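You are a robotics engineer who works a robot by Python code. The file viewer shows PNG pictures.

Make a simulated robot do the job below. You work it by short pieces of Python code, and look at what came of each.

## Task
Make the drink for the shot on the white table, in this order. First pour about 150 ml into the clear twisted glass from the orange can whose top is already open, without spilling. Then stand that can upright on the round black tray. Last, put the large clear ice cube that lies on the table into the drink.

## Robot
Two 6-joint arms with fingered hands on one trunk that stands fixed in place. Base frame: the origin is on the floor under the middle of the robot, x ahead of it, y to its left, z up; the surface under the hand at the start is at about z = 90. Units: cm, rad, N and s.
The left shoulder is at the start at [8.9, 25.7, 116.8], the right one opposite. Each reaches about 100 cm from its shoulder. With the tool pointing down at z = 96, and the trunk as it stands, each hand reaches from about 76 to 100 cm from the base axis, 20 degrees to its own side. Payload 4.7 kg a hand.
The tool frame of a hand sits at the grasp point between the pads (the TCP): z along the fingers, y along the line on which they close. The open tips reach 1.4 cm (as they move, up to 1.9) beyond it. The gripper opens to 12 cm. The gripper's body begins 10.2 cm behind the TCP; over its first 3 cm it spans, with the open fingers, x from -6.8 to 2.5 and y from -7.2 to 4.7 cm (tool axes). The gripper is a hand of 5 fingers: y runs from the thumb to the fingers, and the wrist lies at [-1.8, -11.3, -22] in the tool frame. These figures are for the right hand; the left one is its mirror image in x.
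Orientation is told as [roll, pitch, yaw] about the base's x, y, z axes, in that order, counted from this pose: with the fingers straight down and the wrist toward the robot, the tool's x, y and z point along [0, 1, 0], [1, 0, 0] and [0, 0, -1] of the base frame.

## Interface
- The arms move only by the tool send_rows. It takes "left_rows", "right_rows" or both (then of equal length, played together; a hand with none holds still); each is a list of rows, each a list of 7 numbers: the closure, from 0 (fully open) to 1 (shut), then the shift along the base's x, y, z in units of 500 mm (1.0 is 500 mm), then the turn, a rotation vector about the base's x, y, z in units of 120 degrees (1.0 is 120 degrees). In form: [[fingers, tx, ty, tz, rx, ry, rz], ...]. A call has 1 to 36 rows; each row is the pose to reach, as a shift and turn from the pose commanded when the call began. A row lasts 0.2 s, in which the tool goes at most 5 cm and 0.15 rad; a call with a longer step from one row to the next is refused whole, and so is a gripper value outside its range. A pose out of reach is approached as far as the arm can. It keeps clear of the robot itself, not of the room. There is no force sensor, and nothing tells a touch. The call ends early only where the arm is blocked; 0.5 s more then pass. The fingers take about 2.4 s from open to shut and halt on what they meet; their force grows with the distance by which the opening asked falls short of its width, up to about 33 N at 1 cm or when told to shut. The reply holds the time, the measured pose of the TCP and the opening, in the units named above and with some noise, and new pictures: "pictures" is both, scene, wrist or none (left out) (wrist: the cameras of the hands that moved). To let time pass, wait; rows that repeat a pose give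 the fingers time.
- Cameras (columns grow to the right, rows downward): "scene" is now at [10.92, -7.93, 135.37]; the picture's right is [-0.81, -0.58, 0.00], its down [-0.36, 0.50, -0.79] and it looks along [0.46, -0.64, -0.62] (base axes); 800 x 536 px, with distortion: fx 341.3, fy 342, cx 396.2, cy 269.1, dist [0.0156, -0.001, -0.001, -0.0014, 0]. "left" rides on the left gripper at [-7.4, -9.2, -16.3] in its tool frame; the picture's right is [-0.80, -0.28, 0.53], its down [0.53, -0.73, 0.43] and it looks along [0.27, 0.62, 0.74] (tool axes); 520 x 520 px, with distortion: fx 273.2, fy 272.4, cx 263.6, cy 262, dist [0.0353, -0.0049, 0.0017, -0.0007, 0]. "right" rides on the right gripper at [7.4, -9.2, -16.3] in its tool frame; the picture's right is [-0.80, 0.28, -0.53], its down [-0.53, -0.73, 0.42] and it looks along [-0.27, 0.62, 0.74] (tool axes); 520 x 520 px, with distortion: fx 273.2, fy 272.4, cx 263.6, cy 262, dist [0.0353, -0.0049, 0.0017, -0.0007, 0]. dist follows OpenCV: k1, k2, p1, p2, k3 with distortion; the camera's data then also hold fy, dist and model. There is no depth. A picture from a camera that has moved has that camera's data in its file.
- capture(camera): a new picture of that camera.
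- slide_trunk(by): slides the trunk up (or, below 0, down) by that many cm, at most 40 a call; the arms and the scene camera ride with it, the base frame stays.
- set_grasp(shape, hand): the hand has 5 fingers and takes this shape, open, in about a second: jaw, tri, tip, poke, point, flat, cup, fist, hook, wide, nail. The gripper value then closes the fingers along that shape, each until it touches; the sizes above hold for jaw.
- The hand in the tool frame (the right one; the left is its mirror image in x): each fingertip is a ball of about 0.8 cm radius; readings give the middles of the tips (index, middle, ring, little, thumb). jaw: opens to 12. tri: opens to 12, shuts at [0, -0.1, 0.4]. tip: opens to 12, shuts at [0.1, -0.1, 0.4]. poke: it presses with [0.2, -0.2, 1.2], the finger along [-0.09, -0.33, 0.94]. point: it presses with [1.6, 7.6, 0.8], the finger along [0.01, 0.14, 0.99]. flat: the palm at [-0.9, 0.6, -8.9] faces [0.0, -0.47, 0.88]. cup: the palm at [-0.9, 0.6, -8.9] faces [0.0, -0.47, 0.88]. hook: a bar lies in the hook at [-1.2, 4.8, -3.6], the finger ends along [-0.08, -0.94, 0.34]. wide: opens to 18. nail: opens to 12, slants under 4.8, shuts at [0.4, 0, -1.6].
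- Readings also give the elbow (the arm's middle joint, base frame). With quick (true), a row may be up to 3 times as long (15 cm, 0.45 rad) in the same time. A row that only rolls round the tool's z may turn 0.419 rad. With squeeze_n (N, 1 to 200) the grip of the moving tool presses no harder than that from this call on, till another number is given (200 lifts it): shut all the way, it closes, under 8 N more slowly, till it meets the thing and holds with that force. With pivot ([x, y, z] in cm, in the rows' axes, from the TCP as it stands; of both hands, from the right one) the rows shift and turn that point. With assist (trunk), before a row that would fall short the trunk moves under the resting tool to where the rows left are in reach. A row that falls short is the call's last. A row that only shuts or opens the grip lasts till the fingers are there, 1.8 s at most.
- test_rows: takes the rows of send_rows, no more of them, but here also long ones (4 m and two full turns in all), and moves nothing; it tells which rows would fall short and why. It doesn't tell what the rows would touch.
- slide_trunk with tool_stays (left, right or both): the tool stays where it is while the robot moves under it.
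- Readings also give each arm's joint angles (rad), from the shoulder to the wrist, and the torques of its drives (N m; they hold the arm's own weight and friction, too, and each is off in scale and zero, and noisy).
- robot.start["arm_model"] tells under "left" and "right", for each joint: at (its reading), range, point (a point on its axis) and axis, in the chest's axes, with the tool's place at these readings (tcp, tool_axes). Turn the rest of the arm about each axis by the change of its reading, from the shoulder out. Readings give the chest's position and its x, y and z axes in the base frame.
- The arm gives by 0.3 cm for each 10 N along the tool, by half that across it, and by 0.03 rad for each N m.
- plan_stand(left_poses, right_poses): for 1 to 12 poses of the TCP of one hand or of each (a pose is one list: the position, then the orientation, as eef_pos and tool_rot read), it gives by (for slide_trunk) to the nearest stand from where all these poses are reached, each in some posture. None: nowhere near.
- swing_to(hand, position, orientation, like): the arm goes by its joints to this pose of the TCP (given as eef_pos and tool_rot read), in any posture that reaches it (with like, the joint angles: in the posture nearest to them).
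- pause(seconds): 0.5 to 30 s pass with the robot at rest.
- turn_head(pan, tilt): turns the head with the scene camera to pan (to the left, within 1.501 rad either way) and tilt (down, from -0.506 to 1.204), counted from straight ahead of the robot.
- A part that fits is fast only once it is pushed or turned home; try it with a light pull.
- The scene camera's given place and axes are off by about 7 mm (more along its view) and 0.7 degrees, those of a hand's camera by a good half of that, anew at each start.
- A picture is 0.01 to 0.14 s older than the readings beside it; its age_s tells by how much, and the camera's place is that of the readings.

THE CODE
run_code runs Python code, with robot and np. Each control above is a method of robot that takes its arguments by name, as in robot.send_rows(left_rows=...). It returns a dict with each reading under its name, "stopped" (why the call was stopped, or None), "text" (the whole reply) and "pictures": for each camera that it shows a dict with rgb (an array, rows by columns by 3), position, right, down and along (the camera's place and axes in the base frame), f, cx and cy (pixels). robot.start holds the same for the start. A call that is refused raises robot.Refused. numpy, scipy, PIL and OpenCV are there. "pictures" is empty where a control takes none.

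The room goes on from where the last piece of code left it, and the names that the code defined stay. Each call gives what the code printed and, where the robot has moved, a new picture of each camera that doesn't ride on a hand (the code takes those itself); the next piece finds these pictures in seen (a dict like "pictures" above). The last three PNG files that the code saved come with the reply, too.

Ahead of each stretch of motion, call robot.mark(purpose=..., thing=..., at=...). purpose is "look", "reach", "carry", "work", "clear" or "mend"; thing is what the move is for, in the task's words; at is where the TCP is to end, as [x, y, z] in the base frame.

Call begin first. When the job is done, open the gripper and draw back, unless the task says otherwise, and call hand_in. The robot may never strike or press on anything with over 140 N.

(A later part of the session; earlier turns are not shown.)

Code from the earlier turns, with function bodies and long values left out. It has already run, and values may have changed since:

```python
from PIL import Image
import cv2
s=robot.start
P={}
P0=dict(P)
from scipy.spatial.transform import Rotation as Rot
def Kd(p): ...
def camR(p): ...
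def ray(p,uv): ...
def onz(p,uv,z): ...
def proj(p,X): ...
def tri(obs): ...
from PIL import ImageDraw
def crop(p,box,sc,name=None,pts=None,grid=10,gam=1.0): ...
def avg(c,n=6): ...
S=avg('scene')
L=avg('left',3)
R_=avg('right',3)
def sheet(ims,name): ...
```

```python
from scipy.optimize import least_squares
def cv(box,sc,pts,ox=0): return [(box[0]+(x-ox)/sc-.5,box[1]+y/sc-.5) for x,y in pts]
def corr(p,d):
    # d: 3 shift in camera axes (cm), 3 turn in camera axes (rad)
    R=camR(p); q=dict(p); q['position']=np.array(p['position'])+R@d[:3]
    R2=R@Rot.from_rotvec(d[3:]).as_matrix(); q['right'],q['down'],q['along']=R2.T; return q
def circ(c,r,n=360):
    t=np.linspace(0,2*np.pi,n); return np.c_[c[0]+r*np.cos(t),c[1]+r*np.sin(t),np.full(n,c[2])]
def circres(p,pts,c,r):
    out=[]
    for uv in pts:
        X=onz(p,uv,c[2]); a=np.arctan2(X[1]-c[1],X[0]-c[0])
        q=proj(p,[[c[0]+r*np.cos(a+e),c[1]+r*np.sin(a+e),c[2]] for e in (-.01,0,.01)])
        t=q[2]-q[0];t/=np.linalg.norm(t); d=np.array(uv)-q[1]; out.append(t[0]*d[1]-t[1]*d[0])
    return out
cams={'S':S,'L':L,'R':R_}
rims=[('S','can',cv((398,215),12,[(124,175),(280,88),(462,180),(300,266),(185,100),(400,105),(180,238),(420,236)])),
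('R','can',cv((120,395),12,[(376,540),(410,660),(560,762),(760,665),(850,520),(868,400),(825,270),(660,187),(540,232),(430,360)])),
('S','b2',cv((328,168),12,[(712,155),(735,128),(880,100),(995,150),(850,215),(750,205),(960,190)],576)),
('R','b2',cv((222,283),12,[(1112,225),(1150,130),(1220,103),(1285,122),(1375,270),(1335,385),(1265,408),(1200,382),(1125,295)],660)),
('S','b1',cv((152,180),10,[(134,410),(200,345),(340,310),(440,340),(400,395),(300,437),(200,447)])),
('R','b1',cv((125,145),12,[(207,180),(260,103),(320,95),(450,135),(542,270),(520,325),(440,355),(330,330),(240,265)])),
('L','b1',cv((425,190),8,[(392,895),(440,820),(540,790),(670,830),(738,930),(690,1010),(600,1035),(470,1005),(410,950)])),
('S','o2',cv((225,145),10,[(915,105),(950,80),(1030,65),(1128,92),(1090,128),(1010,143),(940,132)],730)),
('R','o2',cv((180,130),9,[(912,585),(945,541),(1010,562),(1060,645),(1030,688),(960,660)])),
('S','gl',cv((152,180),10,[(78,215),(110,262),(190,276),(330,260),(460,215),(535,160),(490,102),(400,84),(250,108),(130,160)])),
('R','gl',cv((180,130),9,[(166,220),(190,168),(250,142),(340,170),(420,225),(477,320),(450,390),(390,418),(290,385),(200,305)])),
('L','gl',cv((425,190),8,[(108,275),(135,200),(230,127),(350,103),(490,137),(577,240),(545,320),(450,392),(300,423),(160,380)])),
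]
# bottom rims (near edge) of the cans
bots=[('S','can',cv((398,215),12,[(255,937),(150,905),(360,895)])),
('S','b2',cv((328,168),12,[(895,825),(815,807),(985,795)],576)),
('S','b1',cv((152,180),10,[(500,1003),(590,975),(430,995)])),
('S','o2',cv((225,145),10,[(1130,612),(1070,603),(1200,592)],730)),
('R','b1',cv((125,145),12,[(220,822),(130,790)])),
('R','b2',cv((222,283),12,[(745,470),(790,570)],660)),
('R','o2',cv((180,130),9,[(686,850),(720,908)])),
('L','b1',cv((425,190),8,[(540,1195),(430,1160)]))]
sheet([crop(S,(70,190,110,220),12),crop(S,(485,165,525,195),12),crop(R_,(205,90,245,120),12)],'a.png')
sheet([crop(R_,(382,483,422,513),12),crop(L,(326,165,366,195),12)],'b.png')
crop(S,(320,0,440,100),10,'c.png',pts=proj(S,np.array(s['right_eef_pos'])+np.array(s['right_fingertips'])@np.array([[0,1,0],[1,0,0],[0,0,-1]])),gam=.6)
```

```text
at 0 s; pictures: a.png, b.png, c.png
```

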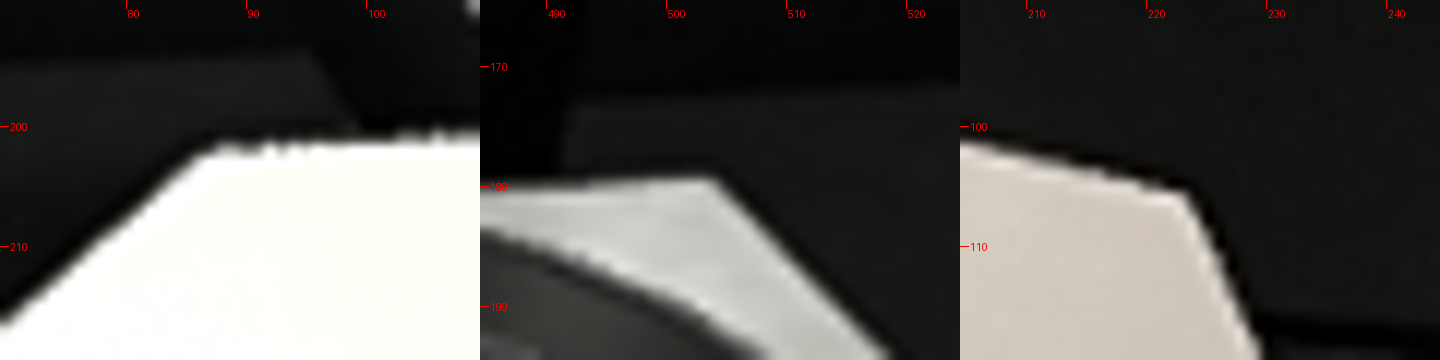

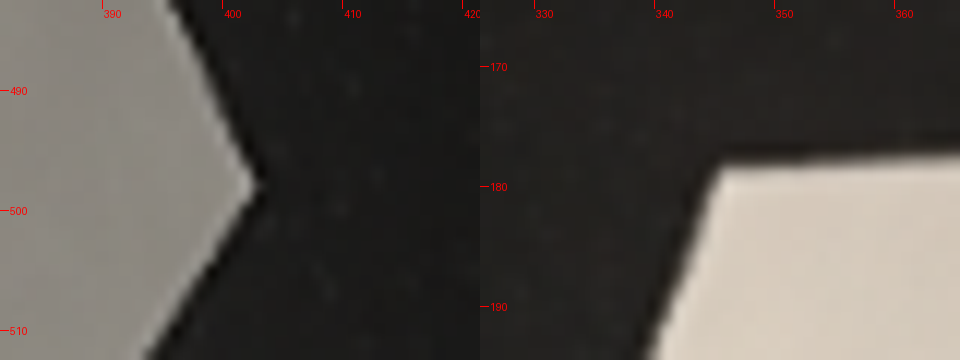

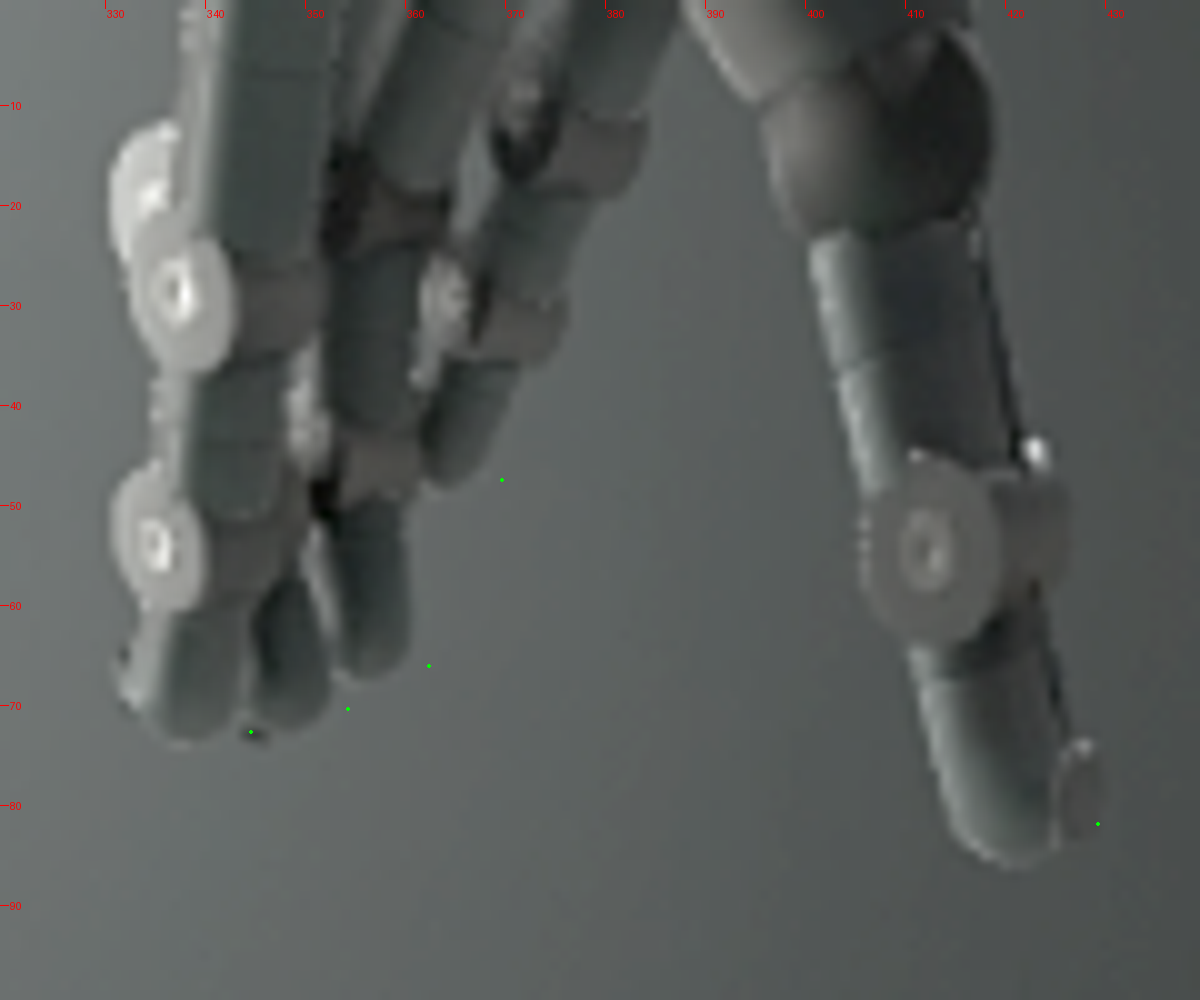

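```python
R0=np.array([[0,1,0],[1,0,0],[0,0,-1.]]).T
def toolR(rpy): return Rot.from_euler('xyz',rpy).as_matrix()@R0
tipsW=np.array(s['right_eef_pos'])+np.array(s['right_fingertips'])@toolR(s['right_tool_rot']).T
tipuv=np.array([(338,67.7),(347,66.8),(355.3,62),(365,43.3),(421,79.7)])
names=['can','b1','b2','o2','gl','c1','c2']
def unpack(x):
    d={'S':x[0:6],'L':x[6:12],'R':x[12:18]}
    xy={n:x[18+2*i:20+2*i] for i,n in enumerate(names)}
    zt,h,rc,hg,rg=x[32:37]
    return d,xy,zt,h,rc,hg,rg
cor=[('S','c1',(86.5,201.6)),('R','c1',(223.3,105.4)),('L','c1',(345.3,178.1)),('S','c2',(504,179.3)),('R','c2',(403.2,498))]
def res(x):
    d,xy,zt,h,rc,hg,rg=unpack(x); C={k:corr(cams[k],d[k]) for k in cams}; o=[]
    for c,n,pts in rims:
        o+=[e/.6 for e in circres(C[c],pts,[*xy[n],zt+(hg if n=='gl' else h)],rg if n=='gl' else rc)]
    for c,n,pts in bots:
        o+=[e/1.0 for e in circres(C[c],pts,[*xy[n],zt+.3],rc)]
    for c,n,uv in cor: o+=list((proj(C[c],[*xy[n],zt])[0]-uv)/.5)
    o+=list((proj(C['S'],tipsW)-tipuv).ravel()/1.8)
    o+=list(d['S']/[.45,.45,.8,.008,.008,.008])+list(d['L']/[.25,.25,.4,.005,.005,.005])+list(d['R']/[.25,.25,.4,.005,.005,.005])
    return np.array(o)
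x0=np.r_[np.zeros(18),37,-53.3,73,-30,60,-60.6,90,-57,88.4,-37,124,-28,43,-113,90,13.5,2.6,10,4.5]
f=least_squares(res,x0); d,xy,zt,h,rc,hg,rg=unpack(f.x)
print({k:(v[:3],np.degrees(v[3:])) for k,v in d.items()});print(xy);print(zt,h,rc,hg,rg,np.sqrt(np.mean(f.fun**2)))
print(np.sqrt(np.diag(np.linalg.inv(f.jac.T@f.jac)))[18:])
DC=dict(d)
C={k:corr(cams[k],d[k]) for k in cams}
ctr=np.r_[xy['can'],zt+h]
hole=cv((120,395),12,[(733,410),(735,305),(735,515),(800,410),(670,385),(515,510),(460,530)])
for uv in hole:
    v=onz(C['R'],uv,zt+h-.4)-ctr; print(v,np.hypot(*v[:2]),np.degrees(np.arctan2(v[1],v[0])))
print('ice',tri([(C['S'],(239.3,221.3)),(C['R'],(221.7,212.7))]))
tr=[(389,207),(400,190),(450,178),(500,187),(523.5,214),(500,237),(465,241.5),(403,225)]
T=np.array([onz(C['S'],uv,zt+2.2) for uv in tr]);print(T)
g=least_squares(lambda c:np.hypot(T[:,0]-c[0],T[:,1]-c[1])-c[2],[45,-80,15]);print(g.x,g.fun)
for uv in [(0,446),(200,415),(420,386),(550,226),(0,255)]: print(uv,onz(C['S'],uv,zt))
for uv in [(285,345),(449,519),(327,444)]: print(uv,onz(C['L'],uv,zt))
print('bowl',tri([(C['L'],(347,279)),(C['R'],(122,90)),(C['S'],(42,254))]))
print('lens',tri([(C['L'],(503,97)),(C['R'],(307,181)),(C['S'],(233,157))]))
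```

```text
{'S': (array([ 1.08, -0.17,  0.48]), array([-0.32,  0.25, -0.7 ])), 'L': (array([-0.07, -0.17, -0.14]), array([ 0.16,  0.03, -0.17])), 'R': (array([-0.3 , -0.27,  0.23]), array([-0.14, -0.14,  0.33]))}
{'can': array([ 36.52, -53.36]), 'b1': array([ 73.21, -30.27]), 'b2': array([ 59.86, -60.77]), 'o2': array([ 89.2 , -57.13]), 'gl': array([ 89.15, -37.74]), 'c1': array([126.28, -28.39]), 'c2': array([  42.62, -112.4 ])}
90.49678641282694 13.084791227278853 2.431504941609187 9.090441188103576 4.404413227274929 0.5635236334666217
[0.18 0.26 0.35 0.21 0.29 0.3  0.51 0.31 0.47 0.24 0.82 0.32 0.32 0.82 0.36 0.13 0.02 0.13 0.04]
[ 0.74 -0.89 -0.4 ] 1.1548936690977107 -50.26223125824249
[ 1.58 -0.46 -0.4 ] 1.6487480041640412 -16.157420250088947
[-0.07 -1.35 -0.4 ] 1.3487897416033372 -93.08969785613516
[ 0.96 -1.57 -0.4 ] 1.8395069703541784 -58.684431124805656
[ 0.73 -0.15 -0.4 ] 0.7481978846923226 -11.567968737269139
[-0.69  0.82 -0.4 ] 1.0704919859428284 130.03460617661236
[-0.99  1.25 -0.4 ] 1.5963765101670895 128.4036352399438
ice (array([ 83.33, -45.58,  91.92]), [0.08, 0.08])
[[  58.14  -72.47   92.7 ]
 [  61.68  -82.34   92.7 ]
 [  54.45  -98.29   92.7 ]
 [  39.84 -101.61   92.7 ]
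 [  28.81  -90.23   92.7 ]
 [  29.37  -76.5    92.7 ]
 [  34.93  -69.98   92.7 ]
 [  50.09  -67.35   92.7 ]]
[ 44.81 -84.2   17.4 ] [ 0.35 -0.43 -0.33  0.7  -0.3  -0.15 -0.09  0.26]
(0, 446) [61.37  3.11 90.5 ]
(200, 415) [ 45.52 -13.3   90.5 ]
(420, 386) [ 23.93 -34.64  90.5 ]
(550, 226) [ 22.22 -92.49  90.5 ]
(0, 255) [112.63  -8.26  90.5 ]
(285, 345) [88.33  9.36 90.5 ]
(449, 519) [51.29 -6.93 90.5 ]
(327, 444) [65.7   7.91 90.5 ]
bowl (array([ 92.37, -13.02,  97.15]), [0.31, 0.16, 0.23])
lens (array([113.87, -64.39,  95.19]), [0.29, 0.42, 0.69])
at 0 s; pictures: none, as the robot has not moved
```

```python
AM=s['arm_model']
chestP=np.array(s['chest position']);chestR=np.array(s['chest axes']).T
def rod(a,t):
    K=np.array([[0,-a[2],a[1]],[a[2],0,-a[0]],[-a[1],a[0],0]]);return np.eye(3)+np.sin(t)*K+(1-np.cos(t))*K@K
ARM={}
for h_ in AM:
    m=AM[h_];ax=np.array(m['axis']);n=np.linalg.norm(ax,axis=1);n[n==0]=1
    u,_,vt=np.linalg.svd(np.array(m['tool_axes']).T)
    ARM[h_]=dict(at=np.array(m['at']),rng=np.array(m['range']),pt=np.array(m['point']),ax=ax/n[:,None],tcp=np.array(m['tcp']),R=u@vt)
IDX=[0,1,3,4,5,6]
def fk(q,dz=0,hand='right'):
    m=ARM[hand];R=chestR.copy();t=chestP+[0,0,dz];pts=[];axs=[]
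    for i in range(7):
        pts.append(R@m['pt'][i]+t);axs.append(R@m['ax'][i])
        if i==2: continue
        Ri=rod(m['ax'][i],q[i]-m['at'][i]); t=t+R@(m['pt'][i]-Ri@m['pt'][i]);R=R@Ri
    return R@m['tcp']+t,R@m['R'],np.array(pts),np.array(axs)
def ik(p,R,q0,dz=0,hand='right',it=60):
    q=np.array(q0,float);rg_=ARM[hand]['rng']
    for k in range(it):
        P_,Rr,pts,axs=fk(q,dz,hand)
        e=np.r_[(p-P_)/30,Rot.from_matrix(R@Rr.T).as_rotvec()]
        if np.linalg.norm(e)<1e-4: break
        J=np.array([np.r_[np.cross(axs[i],P_-pts[i])/30,axs[i]] for i in IDX]).T
        dq=J.T@np.linalg.solve(J@J.T+1e-3*np.eye(6),e); dq*=min(1,.4/np.abs(dq).max())
        q[IDX]+=dq;q=np.clip(q,rg_[:,0],rg_[:,1])
    return q,np.linalg.norm(e)
def allik(p,R,dz=0,hand='right',n=14,seed=0):
    rs=np.random.RandomState(seed);rg_=ARM[hand]['rng'];out=[]
    for k in range(n):
        q,e=ik(p,R,rg_[:,0]+rs.rand(7)*(rg_[:,1]-rg_[:,0]),dz,hand)
        if e<2e-3 and not any(np.abs(q-o).max()<.05 for o in out): out.append(q)
    return out
q0=np.array(s['right_joint angles']);print(fk(q0)[0],fk(q0)[2])
def sideR(az,pitch=0):
    a=np.radians(az);z=np.array([np.cos(a),np.sin(a),0]);x=np.array([0,0,1.]);y=np.cross(z,x)
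    R=np.c_[x,y,z];return rod(y,-np.radians(pitch))@R
print(sideR(0,10))
can=np.array([36.5,-53.35]);ZT=90.4
for dz in (0,10,20,30):
  for az in (-30,-51,-75,-100):
    R=sideR(az,10);p=np.r_[can,99]+R[:,2]*.7
    for q in allik(p,R,dz):
        pts=fk(q,dz)[2];print(dz,az,q,'elb',pts[3],'wr',pts[5])
```

```text
[ 42.6  -49.71 127.86] [[  6.98 -19.22 113.56]
 [  8.61 -26.57 114.25]
 [  8.19 -38.67 118.41]
 [  9.38 -66.23 130.37]
 [ 16.81 -63.28 137.82]
 [ 31.18 -51.43 149.85]
 [ 34.51 -51.44 145.47]]
[[ 0.17  0.    0.98]
 [ 0.   -1.    0.  ]
 [ 0.98  0.   -0.17]]
10 -51 [-0.1   0.1   0.    2.42  1.78  1.7  -0.85] elb [  5.96 -31.27  81.01] wr [ 31.9  -29.65 100.96]
10 -51 [-0.1   0.1   0.    2.42 -1.36 -1.7   2.29] elb [  5.94 -31.25  81.  ] wr [ 31.89 -29.65 100.95]
20 -30 [-0.42  0.14  0.    2.3   2.    1.23 -0.5 ] elb [ -8.23 -31.79  93.71] wr [ 23.71 -32.87 100.96]
20 -30 [-0.42  0.14  0.    2.3  -1.14 -1.23  2.64] elb [ -8.24 -31.78  93.72] wr [ 23.7  -32.88 100.95]
20 -51 [-0.22  0.04  0.    2.18  1.77  1.56 -0.51] elb [  0.64 -28.3   91.23] wr [ 31.9  -29.65 100.96]
20 -51 [-0.22  0.04  0.    2.18 -1.37 -1.56  2.63] elb [  0.62 -28.28  91.23] wr [ 31.89 -29.65 100.95]
30 -30 [-0.44  0.09  0.    2.01  1.84  1.09 -0.19] elb [ -8.78 -29.62 103.7 ] wr [ 23.71 -32.87 100.96]
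30 -30 [-0.44  0.09  0.    2.01 -1.3  -1.09  2.95] elb [ -8.79 -29.61 103.7 ] wr [ 23.7  -32.88 100.95]
30 -51 [-0.25  0.02  0.    1.9   1.74  1.49 -0.2 ] elb [ -0.78 -27.33 101.43] wr [ 31.9  -29.65 100.96]
30 -51 [-0.25  0.02  0.    1.9  -1.4  -1.49  2.94] elb [ -0.79 -27.31 101.44] wr [ 31.89 -29.65 100.95]
30 -75 [-0.02  0.07  0.    1.69  1.75  1.97 -0.16] elb [  9.17 -29.65 100.91] wr [ 41.94 -29.83 100.96]
30 -75 [-0.02  0.07  0.    1.69 -1.4  -1.97  2.99] elb [  9.16 -29.64 100.91] wr [ 41.93 -29.82 100.95]
at 0 s; pictures: none, as the robot has not moved
```

```python
GL=np.array([89.15,-37.7]);ZG=ZT+9.1;HC=13.3;RC=2.65
def canR(psi,th):
    # can frame: x toward the hole, z up the axis
    return rod(np.array([0,0,1.]),np.radians(psi))@rod(np.array([0,1.,0]),np.radians(th))
def mkgrasp(az,pitch,zg,deep=.8,holeaz=-51):
    Rg=sideR(az,pitch);a=np.radians(az);pg=np.r_[can+deep*np.array([np.cos(a),np.sin(a)]),zg]
    Rc=canR(holeaz,0);pc=np.r_[can,ZT]
    return pg,Rg,Rc.T@(pg-pc),Rc.T@Rg
LIP=np.array([2.45,0,HC])
def pourpose(psi,th,back,up,G):
    Rc=canR(psi,th);u=np.array([np.cos(np.radians(psi)),np.sin(np.radians(psi))])
    lip=np.r_[GL-back*u,ZG+up];pc=lip-Rc@LIP
    return pc+Rc@G[2],Rc@G[3],pc,Rc
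def interp(a,b,n):
    rv=Rot.from_matrix(b[1]@a[1].T).as_rotvec()
    return [(a[0]+(b[0]-a[0])*t,Rot.from_rotvec(rv*t).as_matrix()@a[1]) for t in np.linspace(0,1,n+1)[1:]]
G=mkgrasp(-51,10,99)
for dz in (18,25):
 for psi in (25,50):
  for qs in ([-.23,.03,0,2.1,1.75,1.52,-.35],[-.23,.03,0,2.1,-1.38,-1.52,2.8]):
    print('dz',dz,'psi',psi)
    q,e=ik(G[0],G[1],qs,dz);cur=(G[0],G[1]);print('  g',q,e)
    W=[(G[0]+[0,0,16],G[1]),pourpose(psi,0,4,20,G)[:2],pourpose(psi,28,2,6,G)[:2],pourpose(psi,60,2,3,G)[:2],pourpose(psi,90,2,2,G)[:2]]
    for w in W:
        em=0;m6=9
        for pp in interp(cur,w,12):
            q,e=ik(*pp,q,dz);em=max(em,e);m6=min(m6,abs(q[5]))
        pts=fk(q,dz)[2];cur=w;print('   ',q,round(em,3),round(m6,2),'elb',pts[3],'wr',pts[5])
```

```text
dz 18 psi 25
  g [-0.2   0.05  0.    2.23  1.78  1.59 -0.58] 1.1710267564087346e-07
    [ 0.09  0.21  0.    2.51  1.76  1.87 -1.17] 0.091 1.61 elb [ 14.   -35.68  90.26] wr [ 33.64 -29.99 115.86]
    [ 0.51  0.48  0.    1.72  2.86  0.88 -1.17] 0.253 0.88 elb [ 31.33 -44.39 100.55] wr [ 59.05 -38.93 117.15]
    [ 0.55  0.41  0.    1.6   2.86  1.17 -1.53] 0.333 0.9 elb [ 33.01 -41.53 100.36] wr [ 62.1  -37.34 114.85]
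    [ 0.78  0.38  0.    1.39  2.86  1.63 -1.89] 0.331 1.22 elb [ 40.9  -38.08 106.6 ] wr [ 69.58 -34.1  121.93]
    [ 1.1   0.31  0.    0.83  2.79  1.77 -2.15] 0.193 1.66 elb [ 48.49 -31.64 117.12] wr [ 80.17 -29.38 125.16]
dz 18 psi 25
  g [-0.2   0.05  0.    2.24 -1.36 -1.59  2.56] 1.2101689238949122e-07
    [ 0.08  0.21  0.    2.51 -1.38 -1.87  1.98] 0.092 1.61 elb [ 13.98 -35.65  90.25] wr [ 33.64 -29.99 115.85]
    [ 0.51  0.48  0.    1.71 -0.06 -0.86  1.97] 0.049 0.86 elb [ 31.36 -44.41 100.58] wr [ 59.29 -39.12 116.87]
    [ 0.55  0.41  0.    1.57 -0.02 -1.15  1.61] 0.0 0.89 elb [ 33.07 -41.54 100.4 ] wr [ 62.5  -37.62 114.28]
    [ 0.78  0.38  0.    1.38 -0.11 -1.62  1.26] 0.0 1.2 elb [ 40.91 -38.09 106.62] wr [ 69.76 -34.23 121.67]
    [ 1.1   0.31  0.    0.83 -0.35 -1.77  0.99] 0.0 1.65 elb [ 48.48 -31.65 117.11] wr [ 80.16 -29.38 125.15]
dz 18 psi 50
  g [-0.2   0.05  0.    2.23  1.78  1.59 -0.58] 1.1710267564087346e-07
    [ 0.09  0.21  0.    2.51  1.76  1.87 -1.17] 0.091 1.61 elb [ 14.   -35.68  90.26] wr [ 33.64 -29.99 115.86]
    [ 0.51  0.76  0.    1.7   2.86  0.71 -1.61] 1.181 0.71 elb [ 29.69 -54.08 107.02] wr [ 57.86 -48.8  122.89]
    [ 0.54  0.65  0.    1.64  2.86  1.09 -1.9 ] 1.181 0.75 elb [ 31.67 -50.25 104.97] wr [ 60.2  -45.84 120.47]
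    [ 0.76  0.53  0.    1.42  2.86  1.5  -2.24] 1.081 1.14 elb [ 39.5  -44.26 108.47] wr [ 67.9  -41.24 124.54]
    [ 1.01  0.38  0.    1.    2.86  1.6  -2.54] 0.686 1.52 elb [ 46.56 -35.58 114.43] wr [ 77.45 -33.9  125.26]
dz 18 psi 50
  g [-0.2   0.05  0.    2.24 -1.36 -1.59  2.56] 1.2101689238949122e-07
    [ 0.08  0.21  0.    2.51 -1.38 -1.87  1.98] 0.092 1.61 elb [ 13.98 -35.65  90.25] wr [ 33.64 -29.99 115.85]
    [ 0.55  0.69  0.    1.41  0.97 -0.57  1.2 ] 0.075 0.57 elb [ 31.7  -51.59 106.23] wr [ 62.69 -51.6  116.87]
    [ 0.59  0.6   0.    1.34  0.67 -0.88  1.05] 0.0 0.6 elb [ 33.52 -48.37 105.06] wr [ 64.96 -48.89 114.28]
    [ 0.78  0.53  0.    1.28  0.28 -1.38  0.87] 0.0 0.93 elb [ 40.   -43.82 108.8 ] wr [ 70.11 -42.75 121.67]
    [ 1.01  0.38  0.    1.   -0.18 -1.6   0.6 ] 0.0 1.41 elb [ 46.56 -35.59 114.44] wr [ 77.49 -33.96 125.15]
dz 25 psi 25
  g [-0.24  0.03  0.    2.05  1.76  1.52 -0.36] 7.558557991464536e-06
    [-0.07  0.12  0.    2.44  1.78  1.73 -0.89] 0.0 1.53 elb [  6.92 -31.95  96.07] wr [ 31.97 -29.74 117.08]
    [ 0.44  0.42  0.    1.62  2.86  0.71 -1.14] 0.153 0.71 elb [ 28.94 -42.54 104.99] wr [ 59.23 -39.05 116.98]
    [ 0.49  0.36  0.    1.48  2.86  0.99 -1.51] 0.247 0.73 elb [ 31.05 -39.95 105.24] wr [ 62.35 -37.47 114.63]
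    [ 0.72  0.34  0.    1.3   2.86  1.49 -1.85] 0.255 1.05 elb [ 38.93 -37.06 110.91] wr [ 69.69 -34.15 121.84]
    [ 1.05  0.28  0.    0.73  2.78  1.64 -2.08] 0.144 1.51 elb [ 47.61 -30.99 121.89] wr [ 80.17 -29.38 125.16]
dz 25 psi 25
  g [-0.25  0.03  0.    2.05 -1.38 -1.52  2.78] 6.919187545499109e-06
    [-0.07  0.12  0.    2.44 -1.36 -1.73  2.25] 0.0 1.53 elb [  6.9  -31.93  96.07] wr [ 31.96 -29.74 117.07]
    [ 0.44  0.42  0.    1.62 -0.14 -0.7   2.  ] 0.0 0.7 elb [ 28.94 -42.56 105.  ] wr [ 59.29 -39.12 116.87]
    [ 0.49  0.36  0.    1.46 -0.08 -0.98  1.63] 0.0 0.73 elb [ 31.08 -39.96 105.26] wr [ 62.5  -37.62 114.28]
    [ 0.72  0.34  0.    1.3  -0.15 -1.48  1.29] 0.0 1.03 elb [ 38.94 -37.07 110.92] wr [ 69.76 -34.23 121.67]
    [ 1.05  0.28  0.    0.73 -0.37 -1.64  1.06] 0.0 1.51 elb [ 47.6  -30.99 121.87] wr [ 80.16 -29.38 125.15]
dz 25 psi 50
  g [-0.24  0.03  0.    2.05  1.76  1.52 -0.36] 7.558557991464536e-06
    [-0.07  0.12  0.    2.44  1.78  1.73 -0.89] 0.0 1.53 elb [  6.92 -31.95  96.07] wr [ 31.97 -29.74 117.08]
    [ 0.47  0.69  0.    1.59  2.86  0.6  -1.76] 1.221 0.58 elb [ 28.62 -52.37 111.44] wr [ 58.84 -49.58 123.79]
    [ 0.51  0.58  0.    1.5   2.86  0.94 -2.  ] 1.21 0.64 elb [ 30.93 -48.21 109.73] wr [ 61.74 -46.48 120.74]
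    [ 0.7   0.48  0.    1.32  2.86  1.34 -2.26] 1.034 0.98 elb [ 38.06 -42.92 112.83] wr [ 68.69 -41.52 124.39]
    [ 0.95  0.34  0.    0.92  2.86  1.47 -2.49] 0.629 1.36 elb [ 45.36 -34.86 118.82] wr [ 77.48 -33.92 125.22]
dz 25 psi 50
  g [-0.25  0.03  0.    2.05 -1.38 -1.52  2.78] 6.919187545499109e-06
    [-0.07  0.12  0.    2.44 -1.36 -1.73  2.25] 0.0 1.53 elb [  6.9  -31.93  96.07] wr [ 31.96 -29.74 117.07]
    [ 0.51  0.62  0.    1.31  1.11 -0.47  0.98] 0.0 0.47 elb [ 30.58 -49.7  110.61] wr [ 62.69 -51.6  116.87]
    [ 0.55  0.55  0.    1.22  0.69 -0.75  0.94] 0.0 0.49 elb [ 32.57 -46.57 109.89] wr [ 64.96 -48.89 114.28]
    [ 0.72  0.48  0.    1.2   0.25 -1.23  0.86] 0.0 0.79 elb [ 38.48 -42.62 113.12] wr [ 70.11 -42.75 121.67]
    [ 0.95  0.34  0.    0.91 -0.2  -1.47  0.65] 0.0 1.27 elb [ 45.35 -34.88 118.82] wr [ 77.49 -33.96 125.15]
at 0 s; pictures: none, as the robot has not moved
```

```python
def trace(q,path,dz,show=1,hand='right'):
    qs=[]
    for i,pp in enumerate(path):
        qn,e=ik(pp[0],pp[1],q,dz,hand);pts=fk(qn,dz,hand)[2]
        if show and (i%show==0 or i==len(path)-1): print(i,pp[0],qn,'e%.3f'%e,'dq%.2f'%np.abs(qn-q).max(),'elb',pts[3],'wr',pts[5])
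        q=qn;qs.append(q)
    return qs
st=(np.array(s['right_eef_pos']),toolR(s['right_tool_rot']))
q=q0.copy()
for dz in range(0,25,4):
    q,e=ik(*st,q,dz);print(dz,q,e,fk(q,dz)[2][3])
pre=(G[0]-G[1][:,2]*5+[0,0,8],G[1])
print(np.linalg.norm(Rot.from_matrix(pre[1]@st[1].T).as_rotvec()))
trace(q,interp(st,pre,20),24,2);
print('ride')
st2=(st[0]+[0,0,24],st[1])
trace(q0,interp(st2,pre,20),24,2);
```

```text
0 [ 0.8   1.92  0.    1.92  1.89 -1.59  0.55] 0.0006770304345751684 [  9.25 -66.18 130.48]
4 [ 0.63  2.03  0.    2.01  1.9  -1.38  0.58] 0.10750791550177492 [  6.83 -64.71 137.54]
8 [ 0.62  1.97  0.    2.09  1.81 -1.38  0.65] 0.16699467814828836 [  8.48 -65.69 139.56]
12 [ 0.76  1.67  0.    2.18  1.62 -1.66  0.76] 0.17883947408588147 [ 16.8  -67.73 134.68]
16 [ 0.67  1.63  0.    2.21  1.58 -1.66  0.77] 0.17884065289171383 [ 17.28 -68.03 136.37]
20 [ 0.16  2.07  0.    2.29  1.6  -0.91  0.77] 0.24883516332291303 [  9.14 -64.07 154.54]
24 [ 0.1   2.    0.    2.33  1.51 -0.91  0.8 ] 0.2706616954495412 [  9.86 -65.44 155.77]
2.624831273638327
0 [ 42.59 -50.09 126.5 ] [ 0.08  1.98  0.    2.42  1.39 -0.91  0.95] e0.372 dq0.15 elb [  9.99 -65.86 154.83] wr [ 34.14 -44.86 147.78]
2 [ 41.68 -50.1  124.54] [-0.03  1.96  0.    2.51  1.12 -0.91  1.35] e0.439 dq0.23 elb [ 10.26 -66.27 153.77] wr [ 31.96 -43.87 143.73]
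4 [ 40.76 -50.1  122.58] [-0.28  1.98  0.    2.51  0.71 -0.91  1.86] e0.441 dq0.27 elb [ 10.69 -66.33 153.41] wr [ 30.91 -45.6  138.05]
6 [ 39.85 -50.11 120.62] [-0.84  2.17  0.    2.51 -0.21 -1.5   2.85] e0.422 dq0.80 elb [ 16.97 -63.71 156.08] wr [ 25.99 -47.65 128.98]
8 [ 38.93 -50.11 118.65] [-0.6   1.51  0.    2.51 -0.23 -1.68  2.3 ] e0.628 dq0.32 elb [ -0.09 -69.05 136.1 ] wr [ 22.79 -48.69 124.44]
10 [ 38.02 -50.12 116.69] [-0.43  0.82  0.    2.51 -0.5  -1.66  1.79] e0.591 dq0.29 elb [ -6.55 -57.4  110.68] wr [ 22.14 -42.75 116.72]
12 [ 37.11 -50.13 114.73] [-0.4   0.39  0.    2.51 -0.78 -1.47  1.69] e0.441 dq0.19 elb [ -7.35 -42.48 100.26] wr [ 22.18 -36.16 113.  ]
14 [ 36.19 -50.13 112.77] [-0.37  0.12  0.    2.51 -1.04 -1.32  1.83] e0.239 dq0.13 elb [ -6.1  -31.31  96.95] wr [ 22.96 -31.24 112.09]
16 [ 35.28 -50.14 110.81] [-0.34 -0.04  0.    2.51 -1.26 -1.29  2.08] e0.028 dq0.13 elb [ -4.11 -24.65  96.2 ] wr [ 24.12 -28.19 112.45]
18 [ 34.36 -50.14 108.85] [-0.29 -0.12  0.    2.42 -1.43 -1.39  2.34] e0.000 dq0.13 elb [ -1.69 -21.56  95.92] wr [ 27.13 -26.45 110.73]
19 [ 33.9  -50.15 107.87] [-0.26 -0.13  0.    2.37 -1.48 -1.47  2.46] e0.000 dq0.12 elb [ -0.27 -21.12  95.73] wr [ 28.86 -25.91 109.94]
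ride
0 [ 42.59 -50.09 149.3 ] [ 1.    1.7   0.    2.05  1.68 -1.8   0.8 ] e0.119 dq0.24 elb [ 16.62 -67.03 149.86] wr [ 31.35 -47.57 171.72]
2 [ 41.68 -50.1  144.94] [ 0.99  1.67  0.    2.32  1.54 -1.8   1.13] e0.270 dq0.15 elb [ 17.56 -67.04 149.13] wr [ 28.66 -41.43 166.3 ]
4 [ 40.76 -50.1  140.58] [ 0.89  1.67  0.    2.51  1.41 -1.8   1.44] e0.349 dq0.17 elb [ 17.24 -67.34 148.14] wr [ 27.16 -38.5  160.14]
6 [ 39.85 -50.11 136.22] [ 0.66  1.68  0.    2.51  1.17 -1.8   1.88] e0.356 dq0.22 elb [ 15.74 -68.   146.28] wr [ 30.23 -40.03 155.32]
8 [ 38.93 -50.11 131.85] [ 0.11  1.69  0.    2.51  0.54 -2.01  2.45] e0.695 dq0.37 elb [ 11.21 -69.03 143.22] wr [ 32.43 -44.08 142.37]
10 [ 38.02 -50.12 127.49] [-0.51  1.92  0.    2.51  0.03 -2.01  2.87] e0.766 dq0.39 elb [  9.77 -67.33 150.75] wr [ 28.24 -47.43 132.4 ]
12 [ 37.11 -50.13 123.13] [-0.2   0.71  0.    2.51 -0.66 -2.    1.62] e0.760 dq0.46 elb [  1.89 -54.4  105.23] wr [ 27.73 -39.96 119.3 ]
14 [ 36.19 -50.13 118.77] [-0.26  0.22  0.    2.51 -0.98 -1.55  1.64] e0.505 dq0.21 elb [ -1.39 -35.78  96.52] wr [ 25.93 -32.41 114.28]
16 [ 35.28 -50.14 114.41] [-0.28 -0.02  0.    2.51 -1.24 -1.37  1.94] e0.189 dq0.17 elb [ -1.57 -25.92  95.58] wr [ 25.73 -28.31 113.54]
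18 [ 34.36 -50.14 110.05] [-0.27 -0.11  0.    2.45 -1.43 -1.4   2.3 ] e0.000 dq0.18 elb [ -0.99 -21.76  95.77] wr [ 27.13 -26.45 111.93]
19 [ 33.9  -50.15 107.87] [-0.26 -0.13  0.    2.37 -1.48 -1.47  2.46] e0.000 dq0.17 elb [ -0.27 -21.12  95.72] wr [ 28.86 -25.91 109.94]
at 0 s; pictures: none, as the robot has not moved
```

```python
def rpyof(R): return Rot.from_matrix(R@R0.T).as_euler('xyz')
DZ=24
for back,up in ((4,9),(3,12),(6,5)):
    pre=(G[0]-G[1][:,2]*back+[0,0,up],G[1])
    qp,e=ik(*pre,[-.25,0,0,2.2,-1.4,-1.5,2.6],DZ);print('pre',pre[0],qp,e)
pre=(G[0]-G[1][:,2]*4+[0,0,9],G[1]);qp,e=ik(*pre,[-.25,0,0,2.2,-1.4,-1.5,2.6],DZ)
for t in np.linspace(0,1,15):
    q=q0+(qp-q0)*t;p_,Rr,pts,_=fk(q,DZ);print('%.2f'%t,p_,'z',Rr[:,2],'x',Rr[:,0],'elb',pts[3],'wr',pts[5])
print(robot.plan_stand(right_poses=[list(G[0])+list(rpyof(G[1]))]+[list(pourpose(30,t,2,3,G)[0])+list(rpyof(pourpose(30,t,2,3,G)[1])) for t in (30,60,88)]))
```

```text
pre [ 34.52 -50.91 108.69] [-0.23 -0.08  0.    2.38 -1.46 -1.51  2.43] 7.012733233721911e-07
pre [ 35.14 -51.68 111.52] [-0.16 -0.03  0.    2.43 -1.43 -1.58  2.32] 2.3031131109495374e-06
pre [ 33.28 -49.38 105.04] [-0.31 -0.17  0.    2.31 -1.51 -1.42  2.57] 6.374780065985854e-07
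0.00 [ 42.6  -49.71 151.86] z [ 0. -0. -1.] x [ 0.  1. -0.] elb [  9.38 -66.23 154.37] wr [ 31.18 -51.43 173.85]
0.07 [ 48.35 -51.68 146.59] z [ 0.04  0.   -1.  ] x [0.13 0.99 0.01] elb [ 13.69 -67.45 149.88] wr [ 36.06 -52.   168.18]
0.14 [ 53.38 -52.95 141.12] z [ 0.09  0.01 -1.  ] x [0.26 0.97 0.04] elb [ 17.23 -68.   144.62] wr [ 39.97 -52.05 162.01]
0.21 [ 57.57 -53.61 135.64] z [ 0.17  0.03 -0.99] x [0.37 0.92 0.09] elb [ 19.9  -67.85 138.78] wr [ 42.88 -51.6  155.57]
0.29 [ 60.83 -53.74 130.34] z [ 0.26  0.05 -0.97] x [0.47 0.86 0.17] elb [ 21.62 -66.97 132.57] wr [ 44.78 -50.68 149.05]
0.36 [ 63.1  -53.52 125.41] z [ 0.36  0.06 -0.93] x [0.56 0.78 0.27] elb [ 22.35 -65.34 126.22] wr [ 45.73 -49.31 142.66]
0.43 [ 64.31 -53.1  120.99] z [ 0.47  0.07 -0.88] x [0.62 0.68 0.38] elb [ 22.12 -62.97 119.97] wr [ 45.79 -47.55 136.58]
0.50 [ 64.41 -52.66 117.16] z [ 0.58  0.05 -0.82] x [0.66 0.56 0.5 ] elb [ 20.99 -59.87 114.04] wr [ 45.06 -45.44 130.96]
0.57 [ 63.38 -52.34 113.97] z [ 0.68  0.01 -0.73] x [0.66 0.42 0.62] elb [ 19.08 -56.08 108.65] wr [ 43.69 -43.04 125.92]
0.64 [ 61.18 -52.2  111.42] z [ 0.76 -0.06 -0.64] x [0.63 0.27 0.73] elb [ 16.52 -51.65 103.98] wr [ 41.79 -40.43 121.56]
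0.71 [ 57.81 -52.24 109.52] z [ 0.82 -0.17 -0.55] x [0.57 0.12 0.82] elb [ 13.49 -46.65 100.18] wr [ 39.53 -37.68 117.93]
0.79 [ 53.31 -52.34 108.25] z [ 0.84 -0.3  -0.45] x [ 0.47 -0.01  0.88] elb [ 10.19 -41.18  97.37] wr [ 37.04 -34.85 115.06]
0.86 [ 47.79 -52.31 107.64] z [ 0.81 -0.46 -0.36] x [ 0.35 -0.1   0.93] elb [  6.83 -35.34  95.62] wr [ 34.46 -32.03 112.94]
0.93 [ 41.42 -51.91 107.75] z [ 0.74 -0.62 -0.26] x [ 0.22 -0.15  0.96] elb [  3.63 -29.26  94.95] wr [ 31.9  -29.28 111.53]
1.00 [ 34.52 -50.91 108.69] z [ 0.62 -0.77 -0.17] x [ 0.11 -0.13  0.98] elb [  0.79 -23.07  95.35] wr [ 29.48 -26.67 110.77]
{'stopped': None, 'text': 'by: 10.0', 'by': 10.0, 'pictures': {}}
at 0 s; pictures: scene
```

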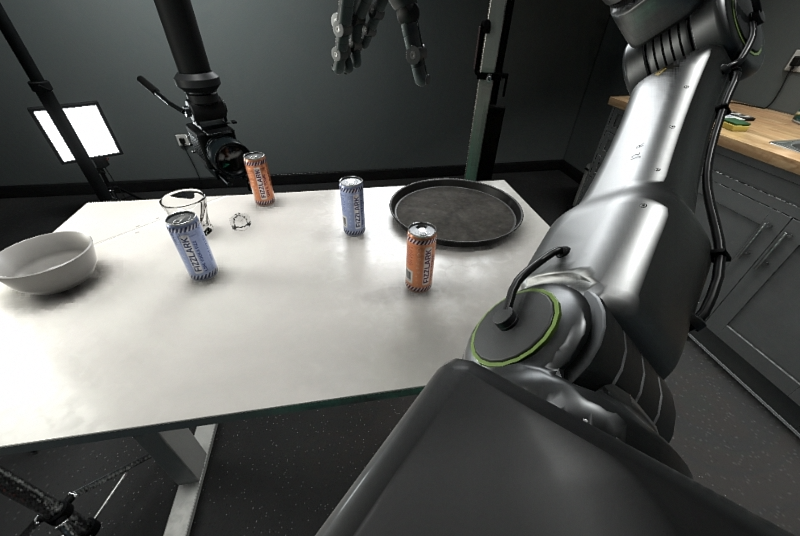

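```python
robot.mark(purpose='look',thing='room above the hands',at=list(s['right_eef_pos']))
r=robot.turn_head(pan=-0.6,tilt=-0.25)
print(r['text'])
Sup=r['pictures']['scene']
crop(Sup,(0,0,800,536),2,'a.png',grid=50,gam=.6)
```

```text
time_s: 1.6
left_eef_pos: [70.5, -9.09, 139.18]
left_tool_rot: [0.001, 0.001, -0.001]
left_width: 11.97
left_shape: jaw
left_fingertips: [[-0.69, 6.78, 0.35], [1.34, 6.84, 0.53], [3.34, 6.95, -0.02], [5.1, 6.64, -2.27], [-0.01, -6.9, 0.23]]
left_joint angles: [2.138, 0.049, 0.0, 0.546, 0.222, -1.95, 0.522]
left_joint torques: [24.87, 14.39, 0.39, 6.63, -0.89, 1.56, 0.05]
left_elbow: [42.16, 8.26, 137.59]
right_eef_pos: [43.05, -50.07, 127.46]
right_tool_rot: [0.001, 0.001, 0.0]
right_width: 11.95
right_shape: jaw
right_fingertips: [[0.74, 6.87, 0.45], [-1.29, 6.8, 0.39], [-3.27, 6.88, 0.06], [-5.05, 6.76, -2.15], [0.02, -6.95, 0.32]]
right_joint angles: [0.824, 1.915, 0.0, 1.929, 1.888, -1.613, 0.564]
right_joint torques: [10.27, 17.34, -0.92, -4.31, -0.72, 0.94, 0.19]
right_elbow: [9.42, -66.23, 130.37]
trunk travel left (down, up): [-61.2, 32.8]
chest position: [0.38, -0.42, 113.53]
chest axes: [[1.0, 0.0, -0.0035], [0.0, 1.0, 0.0029], [0.0035, -0.0029, 1.0]]
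head pan, tilt: [-0.599, -0.248]
at 2 s; pictures: scene, a.png
```

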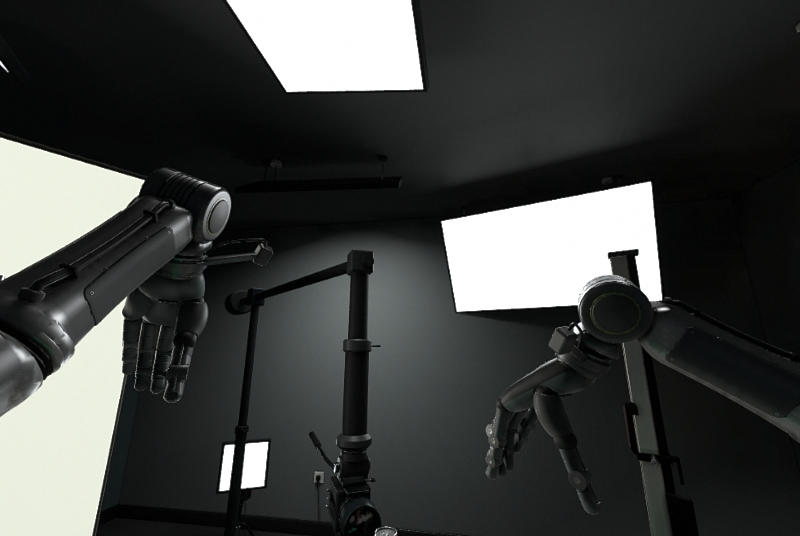

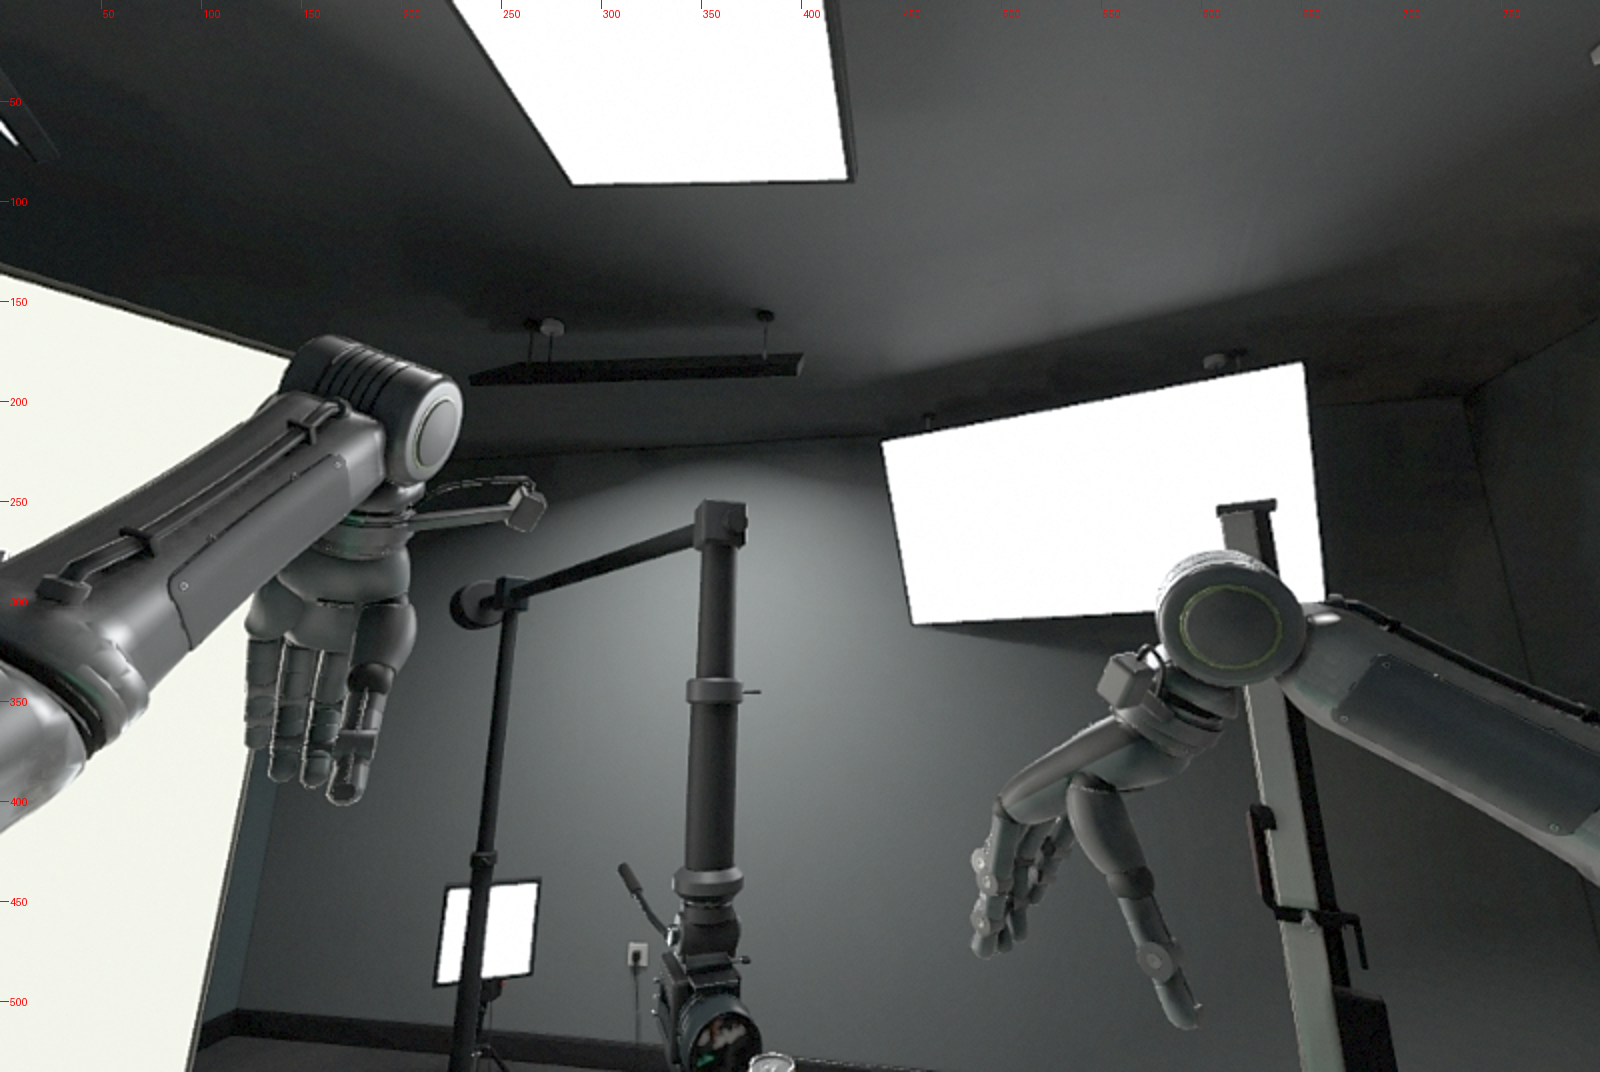

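```python
robot.mark(purpose='reach',thing='orange can whose top is open',at=[float(v) for v in G[0]])
r=robot.turn_head(pan=-0.68,tilt=0.72)
r=robot.slide_trunk(by=24)
print(r['text'])
S1=avg('scene',5);R1=avg('right',3);L1=avg('left',3)
print({k:v for k,v in S1.items() if k!='rgb'})
S1c=corr(S1,DC['S'])
def model_pts():
    return np.vstack([circ([*xy[n],zt+h],rc,24) for n in ('can','b1','b2','o2')]+[circ([*xy['gl'],zt+hg],rg,30),circ([44.8,-84.2,92.7],17.4,60)])
crop(S1,(200,150,620,400),3,'a.png',pts=proj(S1c,model_pts()),grid=20)
crop(R1,(0,0,520,520),2,'b.png',pts=proj(corr(R1,DC['R']),model_pts()),grid=20)
```

```text
time_s: 6.7
left_eef_pos: [70.51, -9.14, 163.04]
left_tool_rot: [0.003, 0.001, -0.001]
left_width: 11.97
left_shape: jaw
left_fingertips: [[-0.69, 6.78, 0.35], [1.34, 6.84, 0.53], [3.34, 6.95, -0.02], [5.1, 6.64, -2.27], [-0.01, -6.9, 0.23]]
left_joint angles: [2.133, 0.049, 0.0, 0.557, 0.22, -1.957, 0.524]
left_joint torques: [25.07, 15.31, 0.51, 6.34, -0.87, 1.49, 0.11]
left_elbow: [42.31, 8.13, 161.26]
right_eef_pos: [43.28, -50.06, 151.41]
right_tool_rot: [0.001, 0.001, 0.0]
right_width: 11.96
right_shape: jaw
right_fingertips: [[0.74, 6.87, 0.45], [-1.29, 6.8, 0.39], [-3.27, 6.88, 0.06], [-5.05, 6.76, -2.15], [0.02, -6.95, 0.32]]
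right_joint angles: [0.826, 1.913, 0.0, 1.929, 1.887, -1.616, 0.565]
right_joint torques: [10.7, 17.5, -0.81, -3.86, -0.59, 0.82, 0.23]
right_elbow: [9.31, -66.32, 154.21]
trunk travel left (down, up): [-85.2, 8.8]
chest position: [0.43, -0.46, 137.5]
chest axes: [[1.0, 0.0, -0.0039], [0.0, 1.0, 0.0032], [0.0039, -0.0032, 1.0]]
head pan, tilt: [-0.681, 0.723]
{'position': array([ 12.63,  -6.19, 158.79]), 'right': array([-0.63, -0.78, -0.  ]), 'down': array([-0.52,  0.42, -0.75]), 'along': array([ 0.58, -0.47, -0.66]), 'f': 341.3, 'cx': 396.2, 'cy': 269.1, 'fy': 342.0, 'dist': array([ 0.02, -0.  , -0.  , -0.  ,  0.  ]), 'model': 'radial', 'age_s': 0.109}
at 7 s; pictures: scene, a.png, b.png
```

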